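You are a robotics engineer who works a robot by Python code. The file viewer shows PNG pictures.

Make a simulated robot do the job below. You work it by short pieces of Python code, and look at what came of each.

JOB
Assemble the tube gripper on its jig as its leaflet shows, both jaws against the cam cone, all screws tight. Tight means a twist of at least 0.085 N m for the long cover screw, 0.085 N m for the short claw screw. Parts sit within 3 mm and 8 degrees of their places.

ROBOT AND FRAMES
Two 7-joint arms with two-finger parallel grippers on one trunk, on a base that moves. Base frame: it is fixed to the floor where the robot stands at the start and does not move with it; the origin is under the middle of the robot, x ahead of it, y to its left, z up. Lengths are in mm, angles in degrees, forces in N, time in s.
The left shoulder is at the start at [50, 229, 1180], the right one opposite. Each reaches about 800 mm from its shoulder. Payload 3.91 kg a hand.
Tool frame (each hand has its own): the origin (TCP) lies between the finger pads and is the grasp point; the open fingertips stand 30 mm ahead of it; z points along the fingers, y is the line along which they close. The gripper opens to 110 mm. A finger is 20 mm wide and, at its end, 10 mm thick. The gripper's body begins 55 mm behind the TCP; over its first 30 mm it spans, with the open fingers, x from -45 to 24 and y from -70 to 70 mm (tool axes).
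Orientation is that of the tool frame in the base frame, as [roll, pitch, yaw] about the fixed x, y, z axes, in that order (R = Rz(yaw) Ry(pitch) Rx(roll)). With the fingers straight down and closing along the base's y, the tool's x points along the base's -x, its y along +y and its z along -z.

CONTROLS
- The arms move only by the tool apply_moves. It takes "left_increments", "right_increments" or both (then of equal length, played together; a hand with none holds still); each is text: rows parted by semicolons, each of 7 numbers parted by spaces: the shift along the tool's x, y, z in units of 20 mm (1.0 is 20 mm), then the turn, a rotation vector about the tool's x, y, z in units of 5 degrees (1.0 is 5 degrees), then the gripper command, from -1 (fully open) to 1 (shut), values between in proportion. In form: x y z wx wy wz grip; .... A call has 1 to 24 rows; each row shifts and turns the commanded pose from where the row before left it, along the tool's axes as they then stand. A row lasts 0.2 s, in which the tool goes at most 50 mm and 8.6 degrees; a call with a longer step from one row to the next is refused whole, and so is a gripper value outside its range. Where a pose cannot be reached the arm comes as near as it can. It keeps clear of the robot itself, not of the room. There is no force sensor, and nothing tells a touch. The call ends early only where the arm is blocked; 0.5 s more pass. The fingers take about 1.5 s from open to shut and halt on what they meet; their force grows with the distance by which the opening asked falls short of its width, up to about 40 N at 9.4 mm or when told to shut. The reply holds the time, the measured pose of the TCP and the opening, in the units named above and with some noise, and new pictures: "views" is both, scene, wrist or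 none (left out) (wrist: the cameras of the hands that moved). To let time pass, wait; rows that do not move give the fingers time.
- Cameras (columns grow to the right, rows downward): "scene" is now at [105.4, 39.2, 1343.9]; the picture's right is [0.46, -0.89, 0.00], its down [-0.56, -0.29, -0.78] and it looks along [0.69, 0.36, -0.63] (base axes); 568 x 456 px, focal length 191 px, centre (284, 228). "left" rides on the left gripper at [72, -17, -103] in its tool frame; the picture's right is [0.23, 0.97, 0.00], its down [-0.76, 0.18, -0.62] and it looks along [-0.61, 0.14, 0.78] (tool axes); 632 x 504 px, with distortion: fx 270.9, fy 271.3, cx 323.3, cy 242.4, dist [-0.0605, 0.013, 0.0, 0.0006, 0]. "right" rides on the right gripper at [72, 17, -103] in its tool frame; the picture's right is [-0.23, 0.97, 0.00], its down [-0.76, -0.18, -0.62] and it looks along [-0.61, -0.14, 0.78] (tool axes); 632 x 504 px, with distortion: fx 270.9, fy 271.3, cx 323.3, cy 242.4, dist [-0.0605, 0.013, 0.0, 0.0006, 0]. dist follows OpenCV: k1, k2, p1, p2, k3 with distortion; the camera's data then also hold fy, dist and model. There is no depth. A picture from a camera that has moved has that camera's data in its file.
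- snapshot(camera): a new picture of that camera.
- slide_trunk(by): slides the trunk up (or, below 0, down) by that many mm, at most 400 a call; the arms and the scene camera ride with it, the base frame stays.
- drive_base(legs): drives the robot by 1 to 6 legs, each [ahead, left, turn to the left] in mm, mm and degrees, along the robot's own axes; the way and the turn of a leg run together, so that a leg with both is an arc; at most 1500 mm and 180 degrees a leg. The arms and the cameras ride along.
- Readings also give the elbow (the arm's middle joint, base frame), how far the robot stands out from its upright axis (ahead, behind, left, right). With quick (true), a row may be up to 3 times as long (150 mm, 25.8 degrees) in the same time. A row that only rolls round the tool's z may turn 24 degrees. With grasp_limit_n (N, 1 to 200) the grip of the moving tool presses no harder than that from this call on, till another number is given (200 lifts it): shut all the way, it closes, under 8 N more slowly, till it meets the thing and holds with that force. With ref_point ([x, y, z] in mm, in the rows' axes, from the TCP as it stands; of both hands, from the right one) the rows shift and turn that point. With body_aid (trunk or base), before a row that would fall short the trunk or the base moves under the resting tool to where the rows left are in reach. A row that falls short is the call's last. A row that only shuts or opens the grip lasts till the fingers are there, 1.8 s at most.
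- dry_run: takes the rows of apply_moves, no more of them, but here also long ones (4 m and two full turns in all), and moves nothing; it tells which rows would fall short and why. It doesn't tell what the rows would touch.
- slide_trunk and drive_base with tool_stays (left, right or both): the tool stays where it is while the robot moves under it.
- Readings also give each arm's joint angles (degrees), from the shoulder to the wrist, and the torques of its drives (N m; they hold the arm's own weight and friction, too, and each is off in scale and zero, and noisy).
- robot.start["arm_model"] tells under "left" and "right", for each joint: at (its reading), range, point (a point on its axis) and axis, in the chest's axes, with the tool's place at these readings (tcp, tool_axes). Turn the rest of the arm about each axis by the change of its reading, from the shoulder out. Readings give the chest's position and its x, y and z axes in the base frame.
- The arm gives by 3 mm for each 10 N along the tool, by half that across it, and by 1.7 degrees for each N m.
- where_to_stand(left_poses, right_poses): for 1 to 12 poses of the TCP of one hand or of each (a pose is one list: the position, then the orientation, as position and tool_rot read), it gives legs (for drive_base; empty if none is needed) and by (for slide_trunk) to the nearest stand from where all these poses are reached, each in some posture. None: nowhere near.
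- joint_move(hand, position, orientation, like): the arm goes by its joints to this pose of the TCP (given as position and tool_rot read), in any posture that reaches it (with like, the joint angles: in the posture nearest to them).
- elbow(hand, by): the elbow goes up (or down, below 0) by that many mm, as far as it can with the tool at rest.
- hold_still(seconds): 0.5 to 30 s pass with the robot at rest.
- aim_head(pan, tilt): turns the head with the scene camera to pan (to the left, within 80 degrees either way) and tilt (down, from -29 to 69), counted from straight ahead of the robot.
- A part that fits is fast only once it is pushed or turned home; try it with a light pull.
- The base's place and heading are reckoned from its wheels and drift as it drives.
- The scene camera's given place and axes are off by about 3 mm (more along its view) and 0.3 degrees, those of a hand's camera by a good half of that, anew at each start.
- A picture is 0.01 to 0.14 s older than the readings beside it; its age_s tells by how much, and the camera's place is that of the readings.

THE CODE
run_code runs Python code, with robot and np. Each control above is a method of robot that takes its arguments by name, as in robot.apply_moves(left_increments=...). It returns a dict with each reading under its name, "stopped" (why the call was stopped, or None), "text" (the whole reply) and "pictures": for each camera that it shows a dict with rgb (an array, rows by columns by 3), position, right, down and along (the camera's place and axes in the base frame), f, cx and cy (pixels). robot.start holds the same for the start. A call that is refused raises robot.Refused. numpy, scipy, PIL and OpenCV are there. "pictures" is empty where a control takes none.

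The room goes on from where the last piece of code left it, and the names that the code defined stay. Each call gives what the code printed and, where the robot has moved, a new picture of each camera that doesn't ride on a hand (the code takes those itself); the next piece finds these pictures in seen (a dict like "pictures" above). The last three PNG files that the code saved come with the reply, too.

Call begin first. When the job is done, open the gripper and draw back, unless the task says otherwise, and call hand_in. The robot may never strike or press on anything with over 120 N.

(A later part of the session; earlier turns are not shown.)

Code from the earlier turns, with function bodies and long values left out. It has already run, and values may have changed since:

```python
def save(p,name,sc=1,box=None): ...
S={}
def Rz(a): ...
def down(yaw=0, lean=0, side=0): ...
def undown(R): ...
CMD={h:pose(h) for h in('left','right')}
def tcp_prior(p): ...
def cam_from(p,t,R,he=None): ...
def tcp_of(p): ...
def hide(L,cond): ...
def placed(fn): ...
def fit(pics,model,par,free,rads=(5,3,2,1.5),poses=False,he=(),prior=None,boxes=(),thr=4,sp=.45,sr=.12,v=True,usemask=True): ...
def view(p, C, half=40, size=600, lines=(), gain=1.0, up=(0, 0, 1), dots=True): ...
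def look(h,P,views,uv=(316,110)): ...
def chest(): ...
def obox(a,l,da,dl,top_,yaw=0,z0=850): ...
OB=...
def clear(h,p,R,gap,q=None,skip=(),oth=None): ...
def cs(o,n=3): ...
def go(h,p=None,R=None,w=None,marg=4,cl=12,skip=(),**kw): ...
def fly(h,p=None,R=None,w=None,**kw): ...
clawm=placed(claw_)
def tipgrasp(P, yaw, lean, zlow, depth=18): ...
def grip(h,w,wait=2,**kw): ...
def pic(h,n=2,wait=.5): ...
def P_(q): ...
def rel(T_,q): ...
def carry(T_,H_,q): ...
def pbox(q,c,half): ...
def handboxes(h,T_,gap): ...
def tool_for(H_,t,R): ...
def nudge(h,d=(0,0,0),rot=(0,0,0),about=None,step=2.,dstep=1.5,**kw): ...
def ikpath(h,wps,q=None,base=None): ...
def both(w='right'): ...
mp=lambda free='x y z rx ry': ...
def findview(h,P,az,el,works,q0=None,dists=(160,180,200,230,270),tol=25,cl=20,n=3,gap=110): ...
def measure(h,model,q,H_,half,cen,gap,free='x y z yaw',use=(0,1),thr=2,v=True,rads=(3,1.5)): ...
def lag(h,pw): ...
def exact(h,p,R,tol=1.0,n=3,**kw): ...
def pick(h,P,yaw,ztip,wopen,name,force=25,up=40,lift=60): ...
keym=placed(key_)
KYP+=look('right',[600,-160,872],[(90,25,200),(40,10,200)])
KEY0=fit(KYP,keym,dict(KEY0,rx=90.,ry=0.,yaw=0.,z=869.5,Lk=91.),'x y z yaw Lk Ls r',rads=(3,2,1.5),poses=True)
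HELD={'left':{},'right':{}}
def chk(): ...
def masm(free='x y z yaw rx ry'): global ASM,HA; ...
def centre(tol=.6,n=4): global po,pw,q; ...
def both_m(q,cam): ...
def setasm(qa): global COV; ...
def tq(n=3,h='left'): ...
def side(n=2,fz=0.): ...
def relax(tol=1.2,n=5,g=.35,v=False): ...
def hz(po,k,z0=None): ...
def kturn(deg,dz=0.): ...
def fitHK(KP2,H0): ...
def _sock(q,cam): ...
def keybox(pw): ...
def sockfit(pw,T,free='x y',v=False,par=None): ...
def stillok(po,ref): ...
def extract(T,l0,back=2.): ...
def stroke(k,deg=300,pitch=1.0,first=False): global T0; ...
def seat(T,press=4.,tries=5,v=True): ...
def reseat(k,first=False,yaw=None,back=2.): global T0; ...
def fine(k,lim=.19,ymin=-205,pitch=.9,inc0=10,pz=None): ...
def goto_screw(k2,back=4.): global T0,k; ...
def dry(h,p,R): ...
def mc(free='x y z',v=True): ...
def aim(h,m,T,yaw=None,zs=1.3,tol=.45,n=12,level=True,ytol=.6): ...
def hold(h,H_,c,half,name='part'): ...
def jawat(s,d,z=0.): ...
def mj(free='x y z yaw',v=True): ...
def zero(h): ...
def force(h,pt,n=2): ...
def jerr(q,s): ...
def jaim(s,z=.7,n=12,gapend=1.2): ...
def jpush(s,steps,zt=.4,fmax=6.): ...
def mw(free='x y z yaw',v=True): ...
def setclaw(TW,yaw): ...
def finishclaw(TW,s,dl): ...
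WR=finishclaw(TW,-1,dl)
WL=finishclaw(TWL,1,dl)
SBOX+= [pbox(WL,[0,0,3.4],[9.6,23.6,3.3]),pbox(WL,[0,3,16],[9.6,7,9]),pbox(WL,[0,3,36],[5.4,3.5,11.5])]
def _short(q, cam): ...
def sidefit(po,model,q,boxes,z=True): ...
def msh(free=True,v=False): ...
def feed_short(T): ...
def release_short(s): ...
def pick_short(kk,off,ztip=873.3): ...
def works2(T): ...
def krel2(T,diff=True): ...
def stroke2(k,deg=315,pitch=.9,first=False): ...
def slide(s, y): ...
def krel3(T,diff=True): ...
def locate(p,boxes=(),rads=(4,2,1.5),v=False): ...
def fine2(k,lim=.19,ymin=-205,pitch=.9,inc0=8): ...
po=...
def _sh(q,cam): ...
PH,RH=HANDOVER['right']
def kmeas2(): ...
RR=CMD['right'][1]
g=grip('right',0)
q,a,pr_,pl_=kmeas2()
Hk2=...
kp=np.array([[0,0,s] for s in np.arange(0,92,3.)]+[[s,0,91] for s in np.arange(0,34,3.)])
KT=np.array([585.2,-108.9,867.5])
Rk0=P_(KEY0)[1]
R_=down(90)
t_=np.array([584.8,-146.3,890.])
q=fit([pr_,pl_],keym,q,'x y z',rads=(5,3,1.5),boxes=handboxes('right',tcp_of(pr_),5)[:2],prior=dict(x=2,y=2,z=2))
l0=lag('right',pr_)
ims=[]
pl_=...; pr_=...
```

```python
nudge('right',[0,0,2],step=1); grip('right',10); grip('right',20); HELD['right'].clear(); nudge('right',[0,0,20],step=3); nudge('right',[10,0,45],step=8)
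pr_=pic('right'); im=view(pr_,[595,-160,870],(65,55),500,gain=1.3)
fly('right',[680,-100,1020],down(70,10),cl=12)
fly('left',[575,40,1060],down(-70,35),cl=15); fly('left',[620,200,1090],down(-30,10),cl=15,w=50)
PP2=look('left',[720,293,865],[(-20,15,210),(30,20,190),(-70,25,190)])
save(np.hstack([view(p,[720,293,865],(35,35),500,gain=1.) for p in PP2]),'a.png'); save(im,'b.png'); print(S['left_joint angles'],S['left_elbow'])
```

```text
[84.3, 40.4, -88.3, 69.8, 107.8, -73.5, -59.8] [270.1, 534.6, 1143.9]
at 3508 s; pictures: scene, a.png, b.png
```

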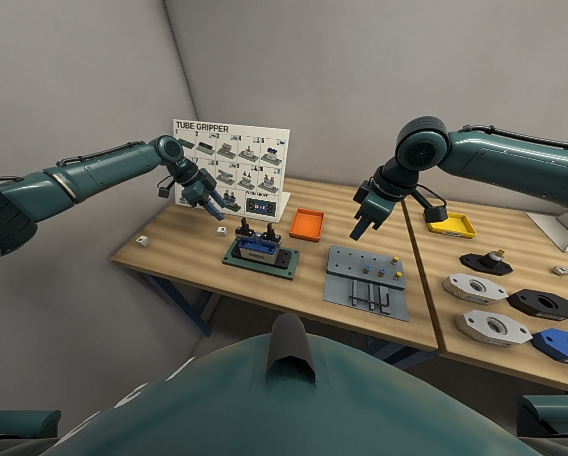

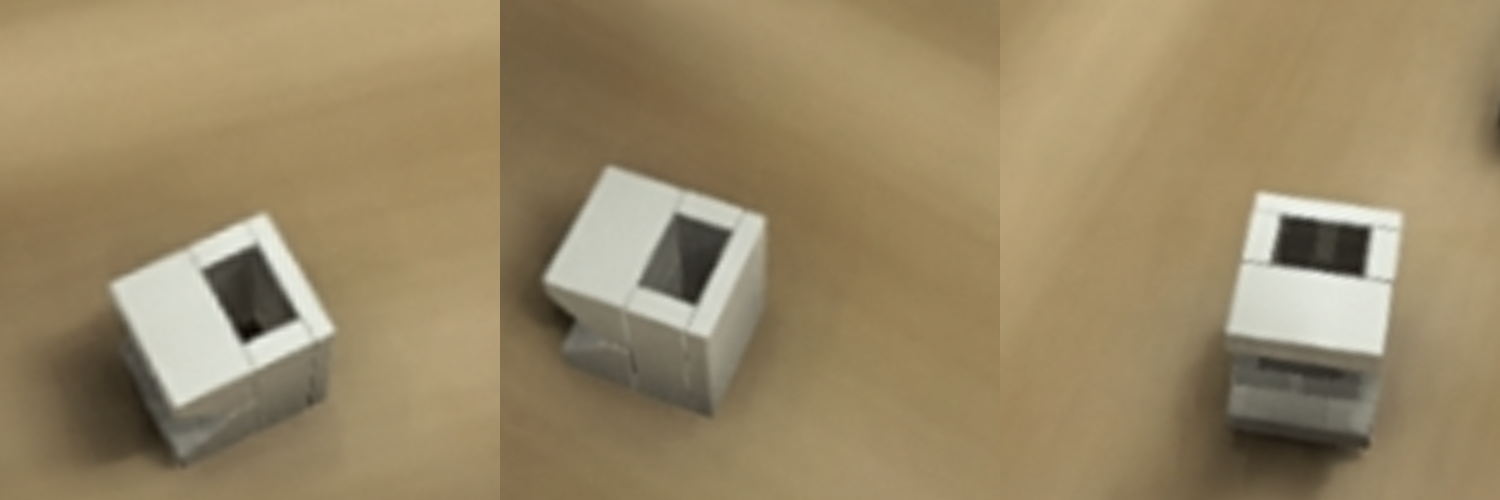

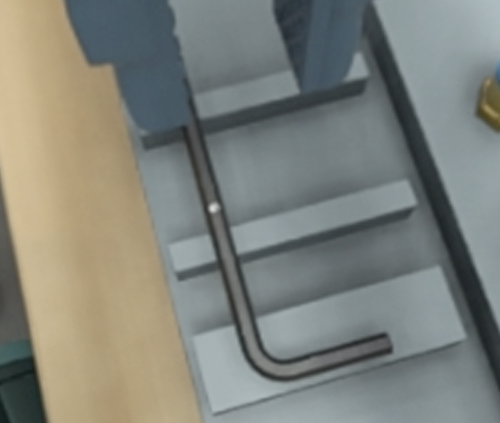

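```python
def ray(p,C,half,size,u,v):
    C=np.array(C,float); d=C-p['position']; D=np.linalg.norm(d); d/=D; ex=np.cross(d,[0,0,1]); ex/=np.linalg.norm(ex); ey=np.cross(d,ex); s=size/(2*half)
    X=C+ex*(u-size/2)/s+ey*(v-size/2)/s; r=X-p['position']; return p['position'],r/np.linalg.norm(r)
def tri2(rs):
    A=sum(np.eye(3)-np.outer(d,d) for o,d in rs); b=sum((np.eye(3)-np.outer(d,d))@o for o,d in rs); X=np.linalg.solve(A,b); return X,max(np.linalg.norm(np.cross(X-o,d)) for o,d in rs)
pts={'in_far':[(110,287),(108,166),(225,335)],'in_near':[(176,408),(46,278),(386,345)],'out_near':[(335,329),(206,338),(403,212)],'out_far':[(265,212),(265,215),(257,192)],
     'h1':[(203,265),(179,213),(273,260)],'h2':[(250,343),(139,287),(364,276)],'h3':[(301,317),(196,304),(372,225)],'h4':[(256,243),(234,228),(283,215)]}
X={n:tri2([ray(p,[720,293,865],35,500,*uv) for p,uv in zip(PP2,L)]) for n,L in pts.items()}
for n,(x,e) in X.items(): print(n,x.round(1),round(e,1))
hc=np.mean([X[n][0] for n in('h1','h2','h3','h4')],0); dy=(X['in_far'][0]+X['in_near'][0]-X['out_far'][0]-X['out_near'][0])/2; print(hc,np.linalg.norm(dy),np.degrees(np.arctan2(dy[1],dy[0])))
def _pad(q,cam):
    W,H,yi,yo=q['W']/2,q['H'],q['yi'],q['yo']; out=[]
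    def S_(a,b,n=8,t=.1): a=np.array(a,float); b=np.array(b,float); return a+(b-a)*np.linspace(t,1-t,n)[:,None]
    top_v=cam[2]>H; bot_v=cam[2]<0; fx={s:s*cam[0]>W for s in(-1,1)}; fo=cam[1]<-yo; fi=cam[1]>yi
    for z,v in ((H,top_v),(0,bot_v)):
        for s in(-1,1): out.append(hide(S_([s*W,-yo,z],[s*W,yi,z],10),not(v or fx[s])))
        out.append(hide(S_([-W,-yo,z],[W,-yo,z]),not(v or fo))); out.append(hide(S_([-W,yi,z],[W,yi,z]),not(v or fi)))
    for s in(-1,1): out.append(hide(S_([s*W,-yo,0],[s*W,-yo,H]),not(fx[s] or fo)))
    a,b=q['hw']/2,q['hl']/2
    for s in(-1,1): out+=[hide(S_([s*a,-b,H],[s*a,b,H],5,.15),cam[2]<H+35),hide(S_([-a,s*b,H],[a,s*b,H],6,.15),cam[2]<H+35)]
    return out
padm=placed(_pad)
PAD2=fit(PP2,padm,dict(x=hc[0],y=hc[1],z=850.,yaw=np.degrees(np.arctan2(dy[1],dy[0]))-90,W=20.,H=hc[2]-850,yi=17.,yo=7.3,hw=12.3,hl=8.4),'x y yaw W H yi yo hw hl',rads=(3,2,1.5),thr=2,poses=True)
save(np.hstack([view(p,[720,293,865],(30,30),500,gain=1.,lines=padm(PAD2,p['position'])) for p in PP2]),'a.png')
```

```text
in_far [715.2 313.4 874.6] 0.3
in_near [695.7 308.8 876.3] 0.7
out_near [700.6 286.8 875.3] 0.2
out_far [720.  290.8 875.3] 0.3
h1 [714.1 300.7 875.3] 0.4
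h2 [702.1 298.2 874.9] 0.2
h3 [703.7 290.6 875.5] 0.2
h4 [715.6 293.2 875.4] 0.6
[708.86 295.68 875.27] 22.79773536257347 102.25787490190432
x=709.21(0.30) y=295.74(0.31) yaw=11.62(0.28) W=19.97(0.10) H=23.78(0.19) yi=15.92(0.11) yo=7.46(0.10) hw=12.12(0.15) hl=8.31(0.14) | n [83, 92, 84] med px [0.11 0.09 0.09]
at 3508 s; pictures: a.png
```

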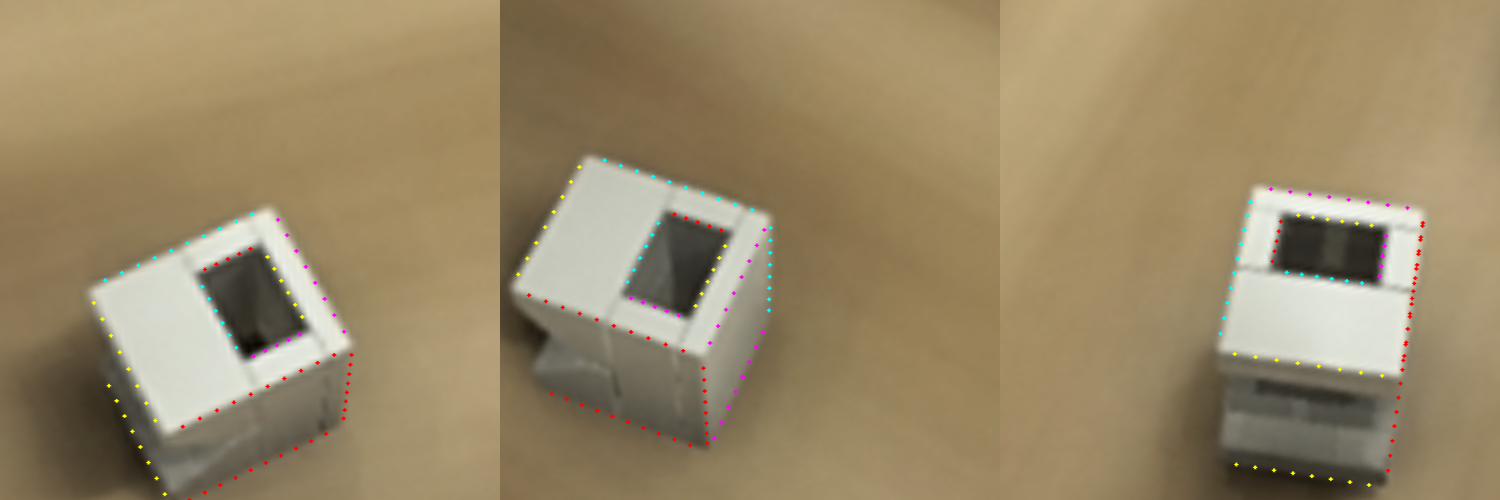

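```python
PAD=dict(PAD2); OB['pad2']=obox(*(P_(PAD2)[0]+P_(PAD2)[1]@[0,4.2,0])[:2],20,24,874,PAD2['yaw'])
pj,Rj=P_(PAD2); gp=pj+Rj@[0,4,0]
fly('left',[708,300,945],down(PAD2['yaw']-90),w=38,cl=12); print(S['left_joint angles'],S['left_elbow'])
pw=pic('left'); PAD2=fit([pw],padm,PAD2,'x y yaw',rads=(4,3,2,1.5),thr=2); pj,Rj=P_(PAD2); gp=pj+Rj@[0,4,0]
pb=pick('left',(gp[0]+.4,gp[1]),PAD2['yaw']-90,850+7,38,'pad2',force=25,up=30,lift=50); del OB['pad2']
qj=fit([pb],padm,PAD2,'x y yaw',rads=(3,2,1.5),thr=2,boxes=handboxes('left',tcp_of(pb),20)[:2]); HP=rel(tcp_of(pb),qj); print(HP[0]); hold('left',HP,[0,4.2,12],[10,11.7,12])
pc_=pic('left'); qq=carry(tcp_of(pc_),HP,PAD)
save(view(pc_,P_(qq)[0]+[0,0,15],(28,28),500,gain=1.,lines=padm(qq,pc_['position'])),'a.png')
works=[(np.array([650,l_,z_]),down(-90),20) for l_ in (111,167) for z_ in (1012,1050)]
for az in (20,45): V=findview('right',[650,125,995],az,3,works,tol=20,n=3,gap=80,cl=20,dists=(170,200,230,260))
```

```text
[93.8, 34.4, -101.8, 76.7, 95.3, -81.3, -52.1] [300.6, 520.4, 1178.0]
x=708.20(0.08) y=295.90(0.08) yaw=11.99(0.59) | n [84] med px [0.12]
gap 19.2 tcp [708.97 300.15 887.53]
x=708.55(0.23) y=295.49(0.09) yaw=12.03(1.11) | n [31] med px [0.1]
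[-4.56 -1.44 37.52]
score 199 [ 516.  153. 1065.] [45. 83.] (130, 110) 230 az 10.0 el 3 [  78.    0. -101.  131.   -9. -103.   91.] fing-other arm 22
score 239 [ 499.  157. 1086.] [46. 70.] (130, 110) 260 az 10.0 el 13 [  92.   -4.  -94.  132.   20. -103.  100.] fing-other arm 40
score 243 [ 559.   94. 1030.] [28. 48.] (316, 200) 230 az 20 el 13 [  92.    7.  -93.  130.   44. -102.  106.] body-other arm 30
score 211 [ 584.   89. 1037.] [31. 70.] (316, 140) 200 az 25 el 3 [  81.   11.  -98.  134.    8. -107.   97.] fing-other arm 23
score 211 [ 623.   55. 1037.] [71. 70.] (316, 140) 200 az 65 el 3 [ 65.  48. -78. 135.  28. -39.  49.] fing-other arm 21
score 218 [ 619.   61. 1012.] [73. 58.] (316, 200) 200 az 65 el 3 [ 72.  45. -83. 131.  42. -45.  42.] fing-postR 20
at 3519 s; pictures: scene, a.png
```

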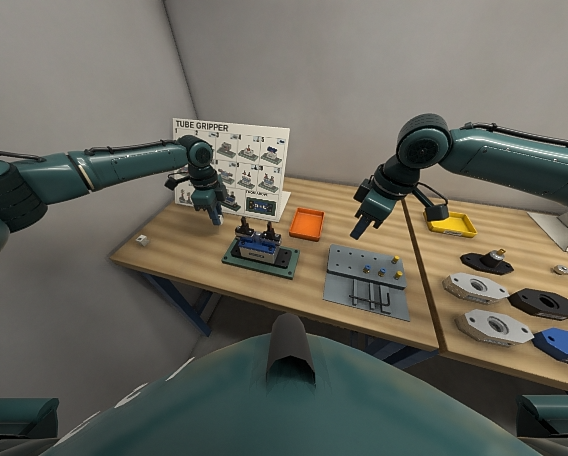

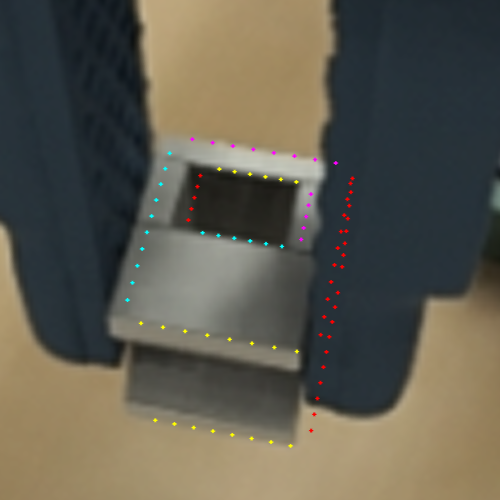

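```python
HP=(np.array([HP[0][0],0.1,HP[0][2]]),HP[1])
qq=fit([pc_],padm,carry(tcp_of(pc_),HP,PAD),'x y',rads=(1.5,1),thr=2,boxes=handboxes('left',tcp_of(pc_),20)[:2]); print(rel(tcp_of(pc_),qq)[0]); HP=rel(tcp_of(pc_),qq); hold('left',HP,[0,4.2,12],[10,11.7,12])
fly('right',[660,-20,1045],down(58,45),cl=15,w=80); fly('right',[596,62,1035],down(46,66),cl=15); print(S['right_joint angles'])
po=pic('right'); locate(po)
for W in (WL,WR):
    Wn=fit([po],clawm,W,'y',rads=(3,2,1.2),thr=2,boxes=[]); print(W['y'],Wn['y'])
POST=lambda W: P_(W)[0]+P_(W)[1]@[0,W['py'],48.]
t_,R_=tool_for(HP,POST(WR)+[0,0,10],Rz(0))
fly('left',[700,280,1075],R_,cl=10); fly('left',t_+[0,20,22],R_,cl=8); fly('left',t_,R_,cl=4,step=5); print(S['left_joint angles'])
def mp(free='x y z',v=True): return measure('left',padm,PAD,HP,[10,11.7,12],[0,4.2,12],20,free=free,v=v,rads=(2,1.2))
q,pw,po=mp()
save(np.hstack([view(p,POST(WR)+[0,0,5],(35,35),700,gain=1.4,lines=padm(q,p['position'])+clawm(WR,p['position'])) for p in (pw,po)]),'a.png'); save(po,'b.png')
```

```text
x=709.15(29.24) y=295.16(6.22) | n [29] med px [0.12]
[-4.5  -0.07 37.52]
Traceback (most recent call last):
  File "code298", line 3, in <module>
    fly('right',[660,-20,1045],down(58,45),cl=15,w=80); fly('right',[596,62,1035],down(46,66),cl=15); print(S['right_joint angles'])
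                                                        ~~~^^^^^^^^^^^^^^^^^^^^^^^^^^^^^^^^^^^^^^^^^
  File "code51", line 59, in fly
    go(h,p,R,w,**kw); e,a=perr(h)
    ~~^^^^^^^^^^^^^^
  File "code51", line 50, in go
    if (m<np.minimum(marg,m0-1)).any(): raise Exception('near joint limit: %s'%np.round(jp[int(m.min(1).argmin())][0]))
                                        ^^^^^^^^^^^^^^^^^^^^^^^^^^^^^^^^^^^^^^^^^^^^^^^^^^^^^^^^^^^^^^^^^^^^^^^^^^^^^^^
Exception: near joint limit: [ 74.  35. -86. 142.  18. -78.  75.]
at 3522 s; pictures: scene
```

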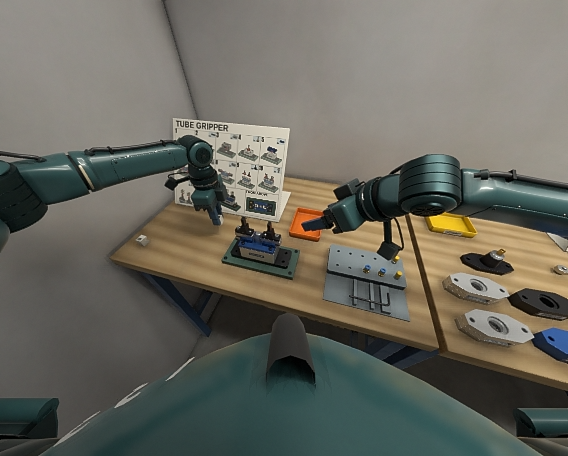

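```python
fly('right',[605,70,1055],down(48,52),cl=15); fly('right',[582,92,1037],down(38,67),cl=15); print(S['right_joint angles'])
po=pic('right'); locate(po)
for W in (WL,WR):
    Wn=fit([po],clawm,W,'y',rads=(3,2,1.2),thr=2,boxes=[]); print(W['y'],Wn['y'])
POST=lambda W: P_(W)[0]+P_(W)[1]@[0,W['py'],48.]
t_,R_=tool_for(HP,POST(WR)+[0,0,10],Rz(0))
fly('left',[700,280,1075],R_,cl=10); fly('left',t_+[0,20,22],R_,cl=8); fly('left',t_,R_,cl=4,step=5); print(S['left_joint angles'])
def mp(free='x y z',v=True): return measure('left',padm,PAD,HP,[10,11.7,12],[0,4.2,12],20,free=free,v=v,rads=(2,1.2))
q,pw,po=mp()
save(np.hstack([view(p,POST(WR)+[0,0,5],(35,35),700,gain=1.4,lines=padm(q,p['position'])+clawm(WR,p['position'])) for p in (pw,po)]),'a.png'); save(po,'b.png')
```

```text
[79.3, 15.9, -94.7, 136.0, 10.2, -98.1, 91.1]
y=178.17(0.17) | n [110] med px [0.24]
175.76959056561662 178.1714052162983
y=104.07(0.10) | n [105] med px [0.34]
104.48753448486391 104.06583687743775
[103.5, 21.1, -94.4, 94.5, 102.3, -89.5, -32.9]
x 651.23 y 106.89 z 1011.75 yaw -0.00 rx 0.00 ry -0.36 | fit-carried [0.1 0.4 0.6] | tcp-cmd [ 1.6 -0.9  1.3]
at 3535 s; pictures: scene, a.png, b.png
```

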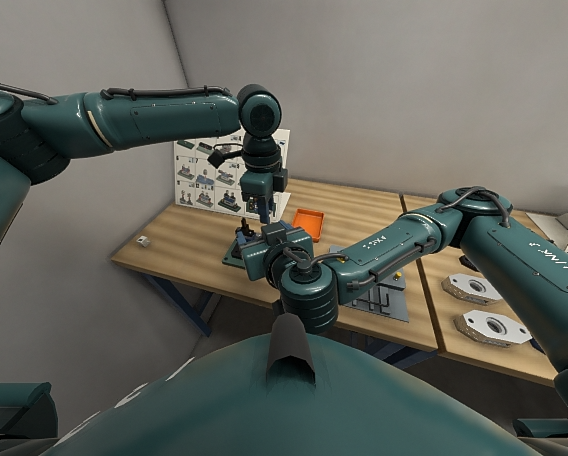

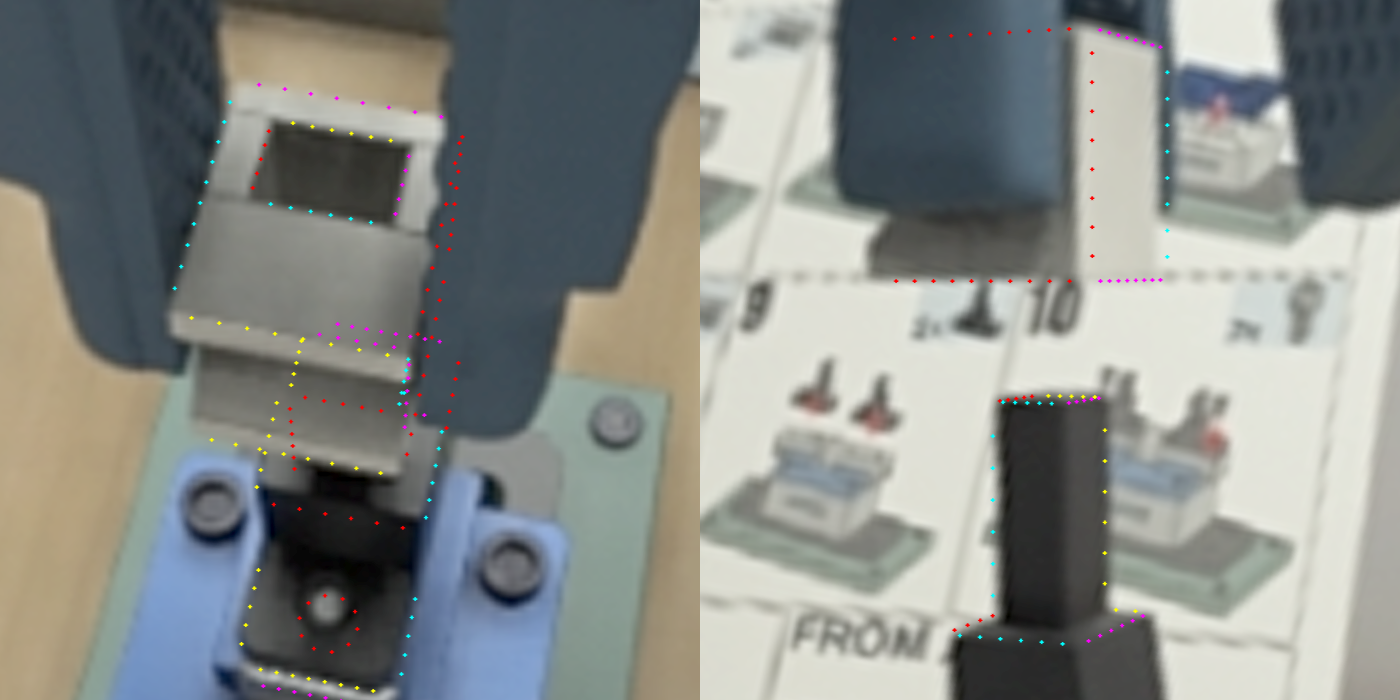

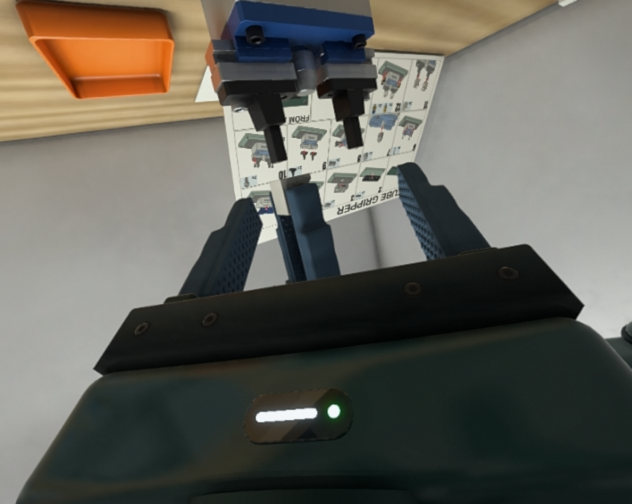

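```python
def refit_jaws(pics,v=True):
    for s,W in ((1,WL),(-1,WR)):
        Wn=fit(pics,clawm,W,'y',rads=(3,2,1.2),thr=2,boxes=[],v=v); slide(s,Wn['y']+s*15.54)
slide(1,193.7); slide(-1,88.5)
pw,po=both('left'); locate(po,handboxes('left',tcp_of(pw),20)); refit_jaws([po]); locate(po,handboxes('left',tcp_of(pw),20)); refit_jaws([po])
q,pw,po=mp()
save(np.hstack([view(p,POST(WR)+[0,0,0],(35,35),700,gain=1.4,lines=padm(q,p['position'])+clawm(WR,p['position'])) for p in (pw,po)]),'a.png'); print(POST(WR))
```

```text
y=177.99(0.21) | n [109] med px [0.39]
y=103.90(0.11) | n [107] med px [0.46]
y=177.87(0.21) | n [109] med px [0.39]
y=103.75(0.10) | n [107] med px [0.44]
x 650.98 y 108.00 z 1012.02 yaw -0.01 rx -0.04 ry -0.39 | fit-carried [-0.1  0.2  0.2] | tcp-cmd [1.4 0.4 2. ]
[649.37 106.72 999.8 ]
at 3536 s; pictures: scene, a.png
```

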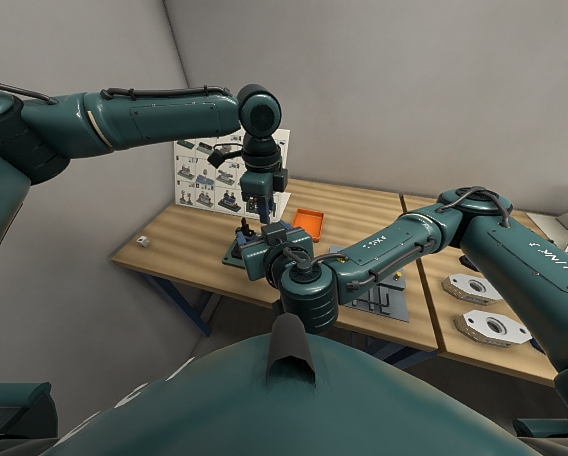

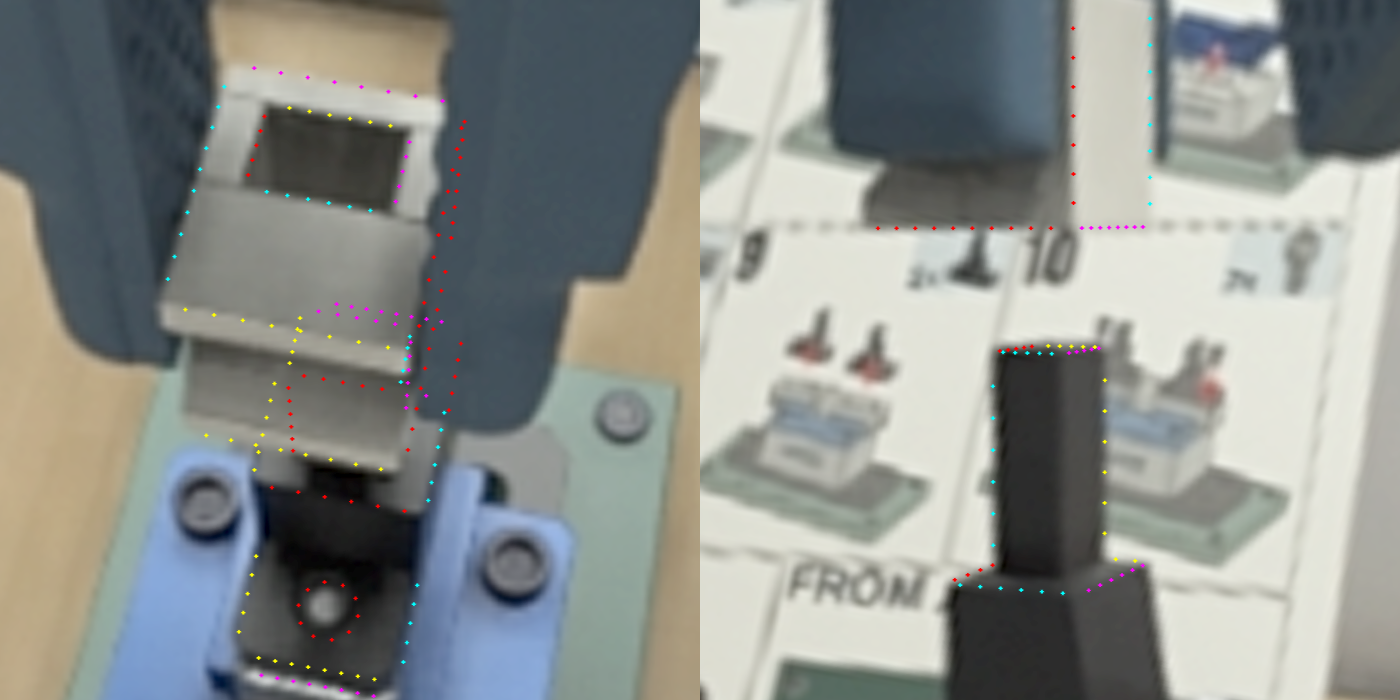

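```python
def setpad(W,yaw):
    T=POST(W)
    def m():
        q,pw,po=mp('x y z',False); bx=[pbox(q,[0,4.2,12],[10.2,11.9,12.2])]+handboxes('left',tcp_of(pw),20)[:2]+[b for b in SBOX if np.linalg.norm(b[0][:2]-T[:2])>20]
        Wn=fit([pw,po],clawm,W,'x y',rads=(1.5,1.),thr=2,boxes=bx+[pbox(W,[0,3,16],[9.3,6.6,8.6])],v=False,prior=dict(x=.5,y=.5)); d=POST(Wn)-T
        return dict(q,x=q['x']-.7*d[0],y=q['y']-.7*d[1]),pw,po
    q,pw,po=aim('left',m,T,yaw,zs=1.2,tol=.4); l0=lag('left',pw); zero('left'); ims=[view(po,T+[0,0,-3],(22,25),280,gain=1.3)]
    for d in (2.5,2,3):
        nudge('left',[0,0,-d],step=1); q,pw,po=mp('z',False); dl=lag('left',pw)-l0; F=force('left',HP[0]); print((P_(q)[0]-T).round(2),'lag %.1f'%dl,F.round(1)); ims.append(view(po,T+[0,0,-3],(22,25),280,gain=1.3))
        if dl>2.2: break
    save(np.hstack(ims),'a.png'); return q,l0,dl,T
q,l0,dl,T=setpad(WR,0.)
```

```text
aim [ 1.3  1.3 12.2] y-0.0 [-0.2 -0.2  3. ] y0.1 [-0.6  0.8  1.9] y0.0 [-0.2 -0.9  0.9] y0.0 [-0.3 -0.2  1. ] y0.1
[-0.23  0.01 -2.03] lag -0.3 [0.  0.6]
[ 0.26  0.04 -3.14] lag 0.4 [0.  0.3]
[ 0.09 -0.75 -5.8 ] lag 1.0 [-0.3  0.6]
at 3548 s; pictures: scene, a.png
```

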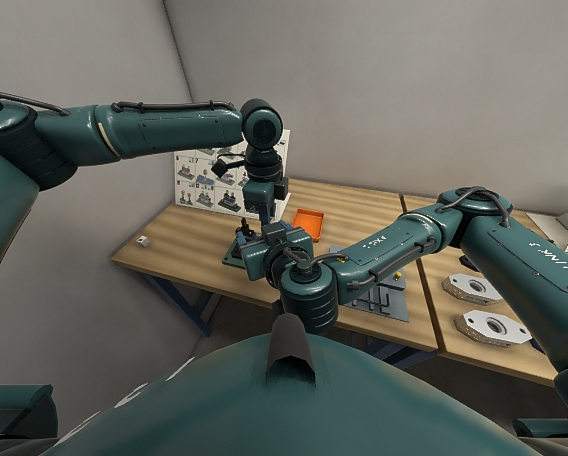

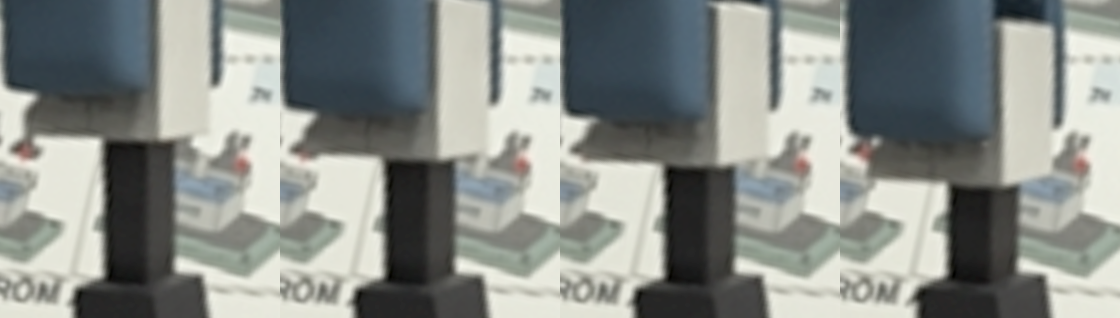

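```python
def pushpad(T,l0,steps=(4,4,4,3,2,2,2,2)):
    ims=[]
    for d in steps:
        nudge('left',[0,0,-d],step=1); q,pw,po=mp('z',False); dl=lag('left',pw)-l0; F=force('left',HP[0]); print((P_(q)[0]-T).round(2),'lag %.1f'%dl,F.round(1),'in hand',rel(tcp_of(pw),q)[0].round(1)); ims.append(view(po,T+[0,0,-12],(22,25),280,gain=1.3))
        if dl>4: break
        if np.linalg.norm(F)>1.5: nudge('left',np.r_[np.clip(.2*F,-.8,.8),0])
    save(np.hstack(ims[-5:]),'a.png'); return q,dl
q,dl=pushpad(T,l0)
```

```text
[  0.37  -0.22 -10.03] lag 0.6 [-0.4 -0. ] in hand [-4.5 -0.1 37.5]
[  1.31  -0.32 -14.77] lag -0.2 [-0.5 -0.1] in hand [-4.5 -0.1 37.5]
[  0.64  -0.24 -18.97] lag -0.3 [-0.5 -0. ] in hand [-4.5 -0.1 37.6]
[  1.1   -0.13 -22.17] lag -0.5 [-0.5 -0. ] in hand [-4.5 -0.1 37.6]
[  0.32   0.06 -22.3 ] lag 1.7 [-0.7  0.1] in hand [-4.5 -0.1 37.9]
[ -0.03  -0.16 -22.3 ] lag 3.2 [-3.1  2.4] in hand [-4.5 -0.1 37.4]
[  0.15  -0.13 -22.28] lag 5.4 [-2.9  0.9] in hand [-4.5 -0.1 37.6]
at 3562 s; pictures: scene, a.png
```

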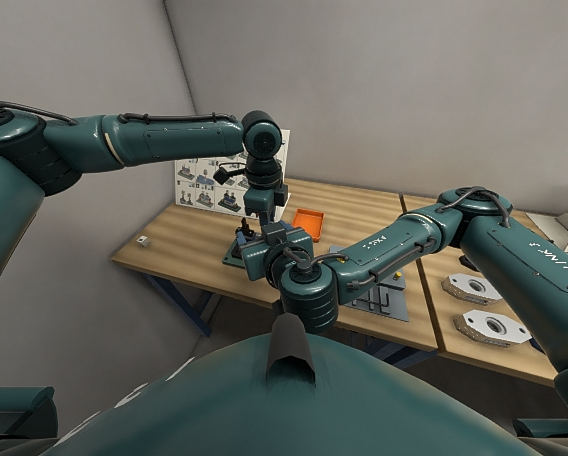

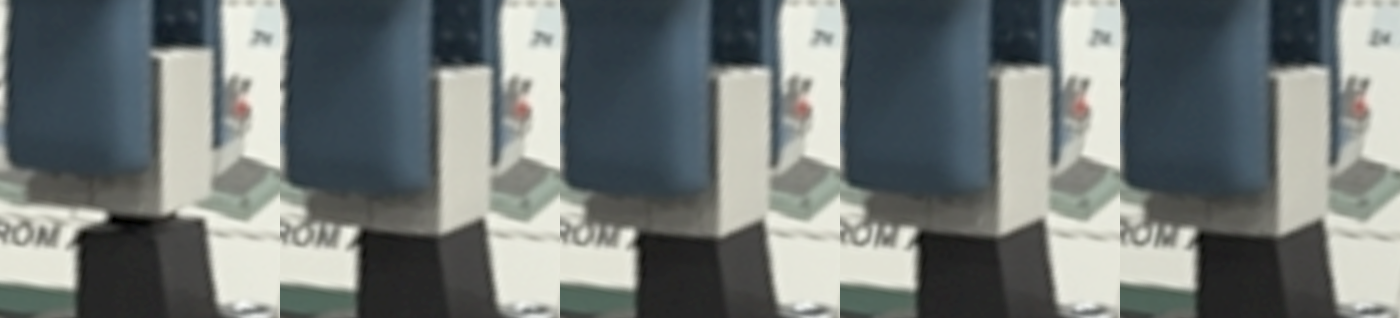

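```python
nudge('left',[-.5,0,dl-.8],step=1.5); grip('left',26,grasp_limit_n=200); grip('left',36); HELD['left'].clear(); nudge('left',[0,0,25],step=4); nudge('left',[0,0,25],step=8)
OB['postR']=obox(650,110,21,26,1002)
pw,po=both('left'); locate(pw); locate(po,handboxes('left',tcp_of(pw),36))
PR=fit([pw,po],padm,dict(PAD,x=T[0],y=T[1],z=977.5,yaw=0.),'x y z yaw',rads=(2,1.2),thr=2); print(P_(PR)[0]-T)
save(np.hstack([view(p,T+[0,0,-12],(30,30),500,gain=1.3) for p in (pw,po)]),'a.png')
print(S['left_joint angles'],chest()[0])
for y in (-90,-45,0,45,90,135,180):
    for l_ in (0,25):
        R=down(y if y<=100 else y-360,l_); p=np.array([610,505,885.]); q_,e_=ikpath('left',[(np.array([660,280,1050.]),down(-40)),(p+[0,0,80],R),(p,R)])
        print(y,l_,q_.round(),round(e_),cs([c for c in clear('left',p,R,38,q_,('pad1','table'))],2))
```

```text
x=649.76(0.08) y=106.75(0.08) z=977.60(0.08) yaw=-0.12(0.54) | n [83, 69] med px [0.24 0.44]
[  0.39   0.03 -22.2 ]
[104.6, 20.7, -92.9, 94.0, 103.5, -91.8, -32.6] [ 230.61  -46.71 1167.9 ]
-90 0 [  88.   58. -104.   73.   93.  -74.  -91.] 24 cam-leftwall -38, wrist-leftwall 17
-90 25 [  79.   54.  -94.   50.  117.  -85. -113.] 22 cam-leftwall -78, wrist-leftwall -63
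-45 0 [  88.   58. -105.   73.   94.  -74.  -46.] 24 cam-leftwall -1, wrist-leftwall 17
-45 25 [ 81.  67. -98.  73. 115. -61. -64.] 24 wrist-leftwall -40, fore-leftwall -30
0 0 [  90.   58. -107.   73.   95.  -73.   -1.] 24 wrist-leftwall 17, body-leftwall 18
0 25 [  87.   73. -106.   90.   88.  -46.    3.] 24 upper-leftwall 14, wrist-leftwall 17
45 0 [  91.   58. -109.   73.   96.  -72.   44.] 24 body-leftwall 2, wrist-leftwall 17
45 25 [  91.   67. -111.   96.   63.  -58.   69.] 24 upper-leftwall 18, body-leftwall 22
90 0 [  92.   58. -111.   73.   97.  -72.   89.] 24 wrist-leftwall 17, fore-leftwall 27
90 25 [  92.   56. -114.   86.   68.  -76.  112.] 24 upper-leftwall 35, body-pad1 51
135 0 [  93.   57. -113.   73.   98.  -71.  134.] 24 body-leftwall 2, wrist-leftwall 17
135 25 [  91.   45. -114.   67.   84.  -88.  142.] 18 body-leftwall 22, fing-leftwall 37
180 0 [  85.   59. -100.   73.   92.  -76. -172.] -1 wrist-leftwall 17, body-leftwall 18
180 25 [  82.   39. -100.   44.   92. -100. -172.] -1 wrist-leftwall 17, body-leftwall 18
at 3569 s; pictures: scene, a.png
```

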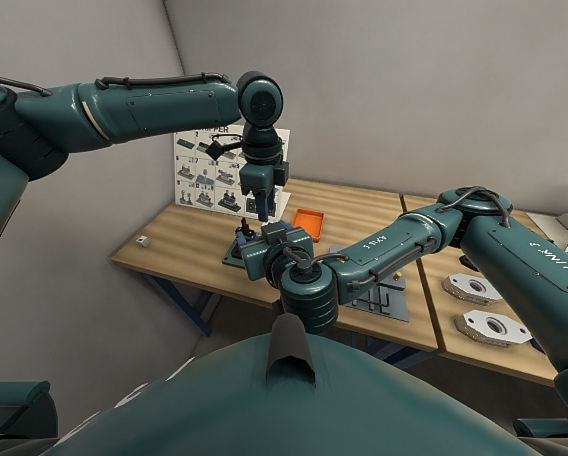

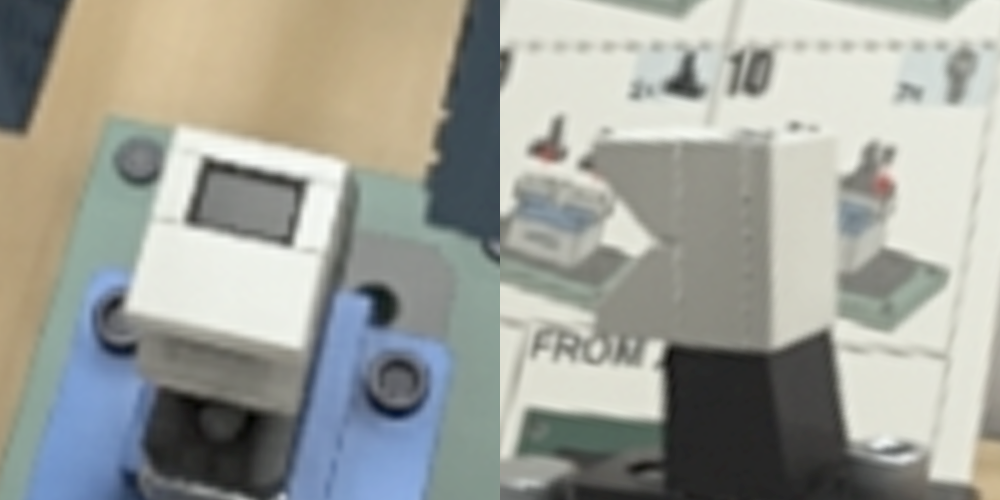

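```python
SBOX_extra=[pbox(PR,[0,4.2,12],[9.8,11.5,11.8])]
fly('left',[655,230,1100],down(-30,0),cl=12); fly('left',[640,330,1040],down(50,15),cl=15); print(S['left_joint angles'],S['left_elbow'])
PP1=look('left',[610,505,865],[(70,28,230),(95,22,200),(48,30,205)])
print(S['left_joint angles'],S['left_elbow'])
save(np.hstack([view(p,[610,505,865],(40,40),500,gain=1.) for p in PP1]),'a.png'); save(PP1[0],'b.png')
```

```text
[112.3, 48.7, -108.5, 103.9, 88.5, -84.6, 87.9] [216.2, 538.3, 1244.7]
[109.5, 73.6, -120.1, 109.0, 61.6, -67.4, 75.4] [88.4, 546.0, 1186.1]
at 3582 s; pictures: scene, a.png, b.png
```

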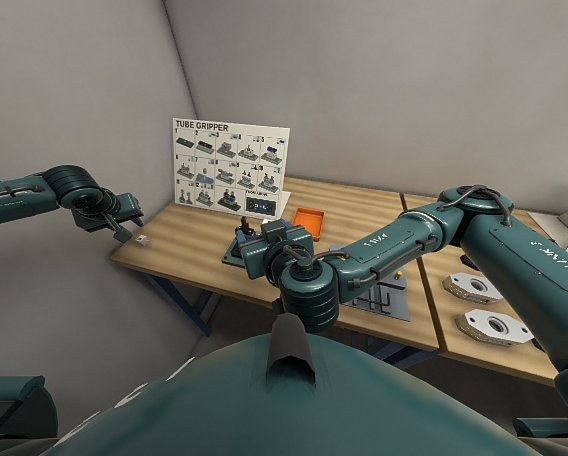

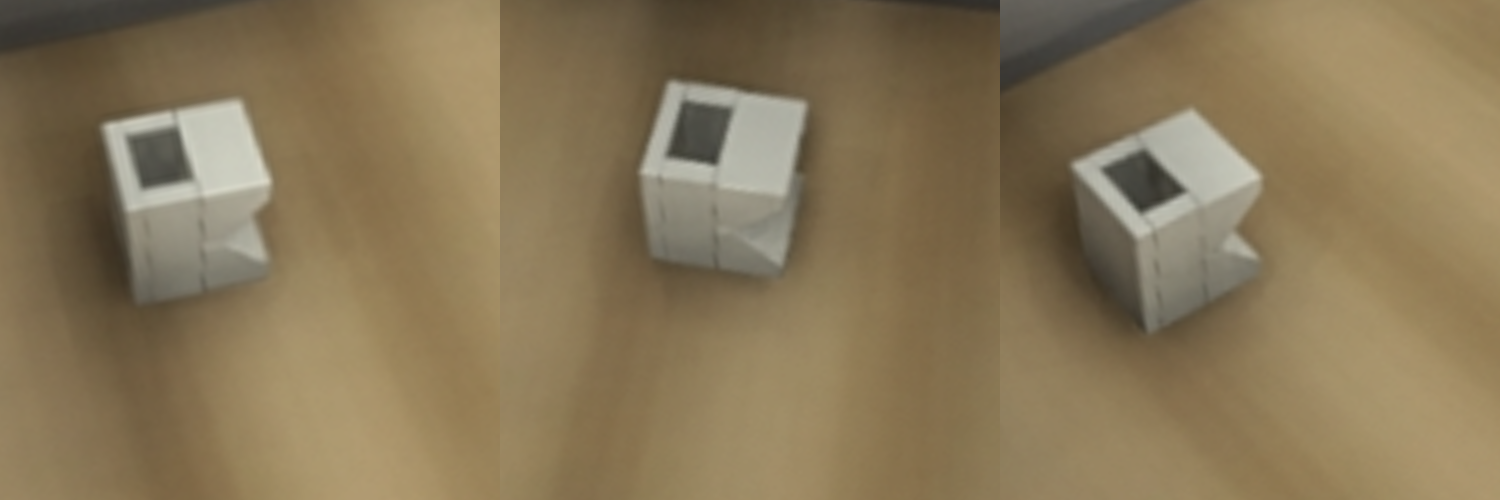

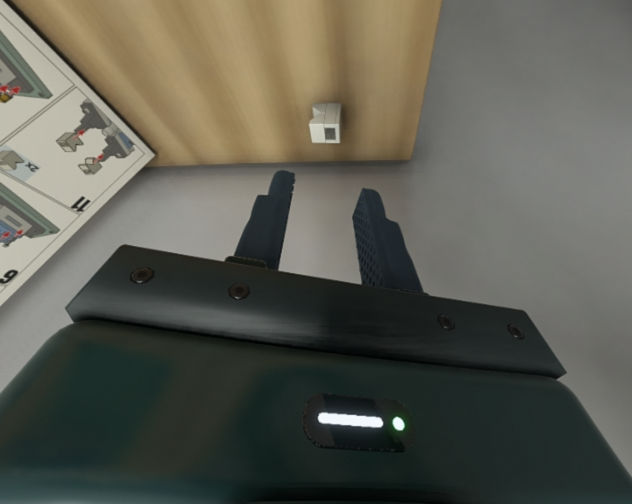

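```python
pts={'a':[(103,124),(168,81),(72,165)],'b':[(241,98),(307,102),(193,109)],'c':[(271,181),(285,193),(262,179)],'d':[(127,211),(140,173),(142,237)]}
X={n:tri2([ray(p,[610,505,865],40,500,*uv) for p,uv in zip(PP1,L)]) for n,L in pts.items()}
for n,(x,e) in X.items(): print(n,x.round(1),round(e,1))
o=(X['a'][0]+X['d'][0])/2; dy=(X['b'][0]+X['c'][0])/2-o; dy/=np.linalg.norm(dy); hc=o+7.46*dy
PAD1=fit(PP1,padm,dict(PAD,x=hc[0],y=hc[1],z=850.,yaw=np.degrees(np.arctan2(dy[1],dy[0]))-90),'x y yaw',rads=(3,2,1.5),thr=2,poses=True)
save(np.hstack([view(p,[600,510,865],(30,30),500,gain=1.,lines=padm(PAD1,p['position'])) for p in PP1]),'a.png')
pj,Rj=P_(PAD1); gp=pj+Rj@[0,4.2,0]; OB['pad1']=obox(gp[0],gp[1],20,24,874,PAD1['yaw'])
pg,Rg=tipgrasp(gp,PAD1['yaw']+180,22,850+2.5,depth=18); print(pg,undown(Rg))
q_,e_=ikpath('left',[(pg-40*Rg[:,2],Rg),(pg,Rg)]); print(q_.round(),cs(clear('left',pg,Rg,40,q_,('pad1','table')),4))
```

```text
a [593.1 528.9 876.2] 0.3
b [616.2 527.7 876. ] 0.3
c [614.8 508.5 875.8] 0.5
d [592.  508.9 876.8] 0.5
x=600.23(0.30) y=520.83(0.36) yaw=-93.99(0.36) | n [91, 84, 91] med px [0.11 0.14 0.09]
[603.95 513.81 884.06] [86.01 22.    0.  ]
[  98.   58. -120.   87.   73.  -71.  106.] upper-leftwall 32, body-leftwall 39, fing-leftwall 42, fore-leftwall 54
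at 3582 s; pictures: a.png
```

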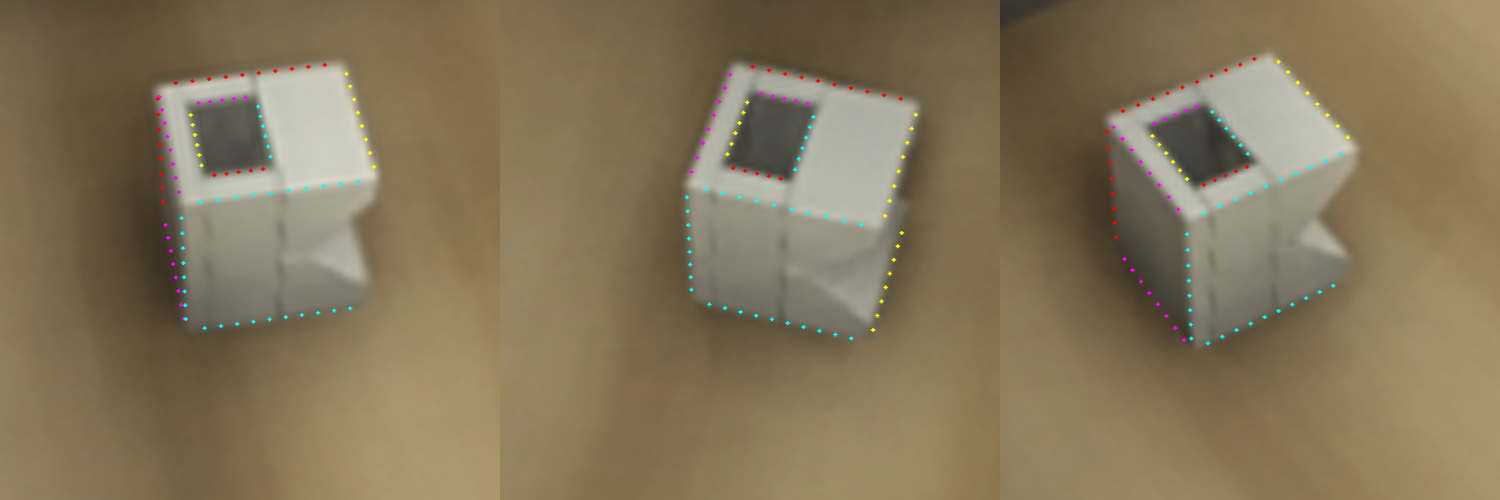

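```python
for p in PP1: cam_from(p,*tcp_prior(p))
PAD1=fit(PP1,padm,dict(PAD1,y=PAD1['y']-1.5,z=852.3),'x y z yaw',rads=(3,2,1.5),thr=2)
pj,Rj=P_(PAD1); gp=pj+Rj@[0,4.2,0]; pg,Rg=tipgrasp(gp,PAD1['yaw']+180,22,PAD1['z']+3,depth=16)
fly('left',pg-45*Rg[:,2]+[0,0,5],Rg,w=40,cl=12); print(S['left_joint angles'])
pw=pic('left'); q=fit([pw],padm,PAD1,'x y yaw',rads=(4,3,2,1.5),thr=2); gp=P_(q)[0]+P_(q)[1]@[0,4.2,0]; pg,Rg=tipgrasp(gp,q['yaw']+180,22,PAD1['z']+3,depth=16)
off=tcp_of(pw)[0]-CMD['left'][0]; print(off)
go('left',pg-off*.7-10*Rg[:,2],Rg,step=5,cl=3,skip=('pad1','table')); go('left',pg-off*.7,Rg,step=2,cl=3,skip=('pad1','table'))
pa_=pic('left'); print(tcp_of(pa_)[0]-pg)
g=grip('left',0,grasp_limit_n=15); pb=pic('left'); print('gap',g)
qj=fit([pb],padm,q,'x y yaw',rads=(3,2,1.5),thr=2,boxes=handboxes('left',tcp_of(pb),23)[:2]); HP=rel(tcp_of(pb),qj); print(HP[0])
nudge('left',[0,-3,15],step=3); nudge('left',[0,-25,40],step=8); del OB['pad1']; hold('left',HP,[0,4.2,12],[10,11.7,12])
pc_=pic('left'); qq=carry(tcp_of(pc_),HP,PAD)
save(np.hstack([view(pb,P_(qj)[0]+[0,0,15],(28,28),500,lines=padm(qj,pb['position'])),view(pc_,P_(qq)[0]+[0,0,15],(28,28),500,gain=1.,lines=padm(qq,pc_['position']))]),'a.png')
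```

```text
x=600.01(0.06) y=519.32(0.14) z=851.92(0.15) yaw=-93.90(0.38) | n [92, 84, 91] med px [0.42 0.14 0.16]
[102.0, 59.1, -117.0, 91.7, 74.1, -78.7, 106.3]
x=600.16(0.08) y=516.93(0.12) yaw=-93.42(0.73) | n [84] med px [0.21]
[ 0.03 -0.47 -0.65]
[ 0.61 -0.49  1.37]
gap 22.6
x=601.13(0.12) y=518.20(0.15) yaw=-92.75(1.09) | n [40] med px [0.24]
[ 6.27  3.99 36.16]
at 3595 s; pictures: scene, a.png
```

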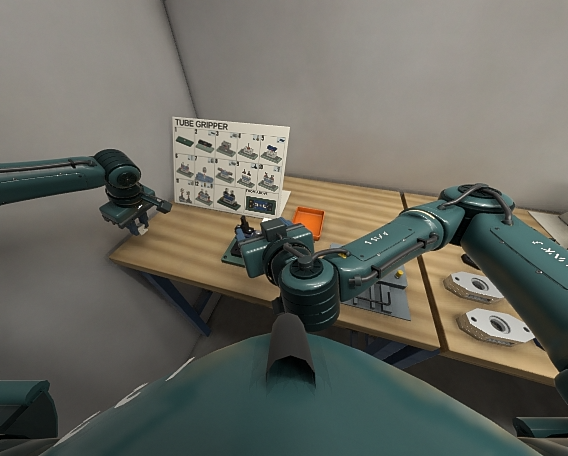

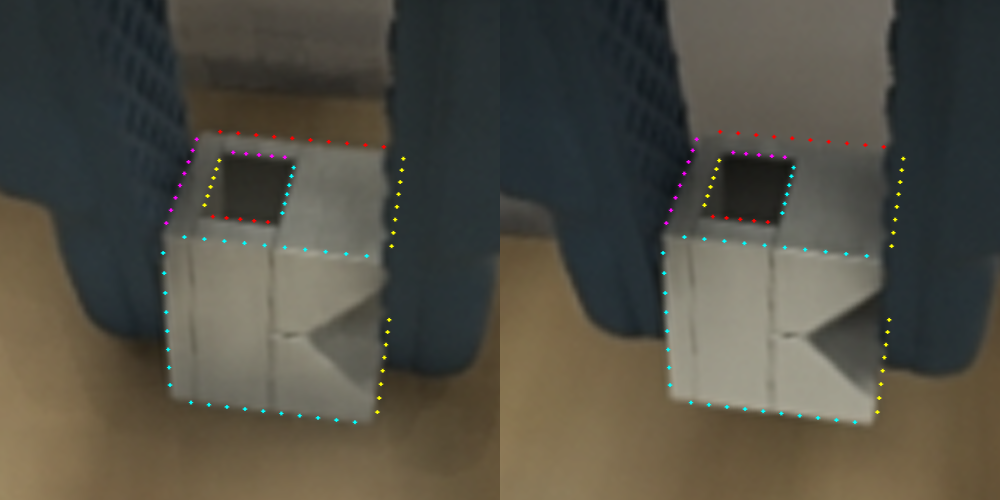

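```python
t_,R_=tool_for(HP,[700,305,851.3],Rz(-180)); print(undown(R_))
fly('left',[640,400,970],down(60,22),cl=12); fly('left',t_+[0,0,50],R_,cl=12); exact('left',t_+[0,0,7],R_,step=6,cl=4,skip=('table',)); print(S['left_joint angles'])
pw=pic('left'); l0=lag('left',pw); nudge('left',[0,0,-4],step=1.5)
for i in range(5):
    nudge('left',[0,0,-1.7],step=1); pw=pic('left'); dl=lag('left',pw)-l0; print(tcp_of(pw)[0][2]-t_[2],dl)
    if dl>1.5: break
nudge('left',[0,0,max(0,dl-.8)],step=1); grip('left',29,grasp_limit_n=200); grip('left',42); HELD['left'].clear(); nudge('left',-30*R_[:,2]+[0,0,12],step=5)
pw=pic('left'); PAD1=fit([pw],padm,dict(PAD,x=700.,y=305.,z=851.3,yaw=180.),'x y yaw',rads=(4,3,2,1.5),thr=2)
pj,Rj=P_(PAD1); gp=pj+Rj@[0,4,0]; OB['pad1']=obox(gp[0],gp[1],20,24,875,PAD1['yaw'])
fly('left',[gp[0],gp[1],950],down(PAD1['yaw']-270),w=38,cl=12)
pw=pic('left'); PAD1=fit([pw],padm,PAD1,'x y yaw',rads=(4,3,2,1.5),thr=2); pj,Rj=P_(PAD1); gp=pj+Rj@[0,4,0]; im=[view(pw,pj+[0,0,15],(28,28),450,lines=padm(PAD1,pw['position']))]
pb=pick('left',(gp[0]+.4,gp[1]),PAD1['yaw']-270,850+7,38,'pad1',force=25,up=30,lift=50); del OB['pad1']
HP=rel(tcp_of(pb),dict(PAD1,z=850.4)); HP=(np.array([HP[0][0],0.,HP[0][2]]),HP[1])
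qj=fit([pb],padm,carry(tcp_of(pb),HP,PAD),'x y',rads=(2,1.2),thr=2,boxes=handboxes('left',tcp_of(pb),20)[:2],prior=dict(x=1,y=1)); HP=rel(tcp_of(pb),qj); print(HP); hold('left',HP,[0,4.2,12],[10,11.7,12])
pc_=pic('left'); qq=carry(tcp_of(pc_),HP,PAD); im.append(view(pc_,P_(qq)[0]+[0,0,15],(28,28),450,gain=1.,lines=padm(qq,pc_['position'])))
save(np.hstack(im),'a.png')
```

```text
[-0.79 21.97 -0.04]
[95.2, 45.6, -115.1, 97.7, 74.9, -51.0, 43.0]
1.5963003576653136 0.03602446701461304
0.4624773396891442 0.602201449038489
0.03302051447258236 1.8727446238219727
x=700.80(0.10) y=305.43(0.07) yaw=179.42(0.62) | n [84] med px [0.16]
x=702.48(0.07) y=305.24(0.08) yaw=179.16(0.61) | n [91] med px [0.15]
gap 19.6 tcp [701.98 300.74 885.13]
x=701.96(0.13) y=305.34(0.08) | n [34] med px [0.19]
(array([ 4.42, -0.14, 34.75]), array([[ 0.  , -1.  ,  0.01],
       [-1.  , -0.  ,  0.  ],
       [-0.  , -0.01, -1.  ]]))
at 3634 s; pictures: scene, a.png
```

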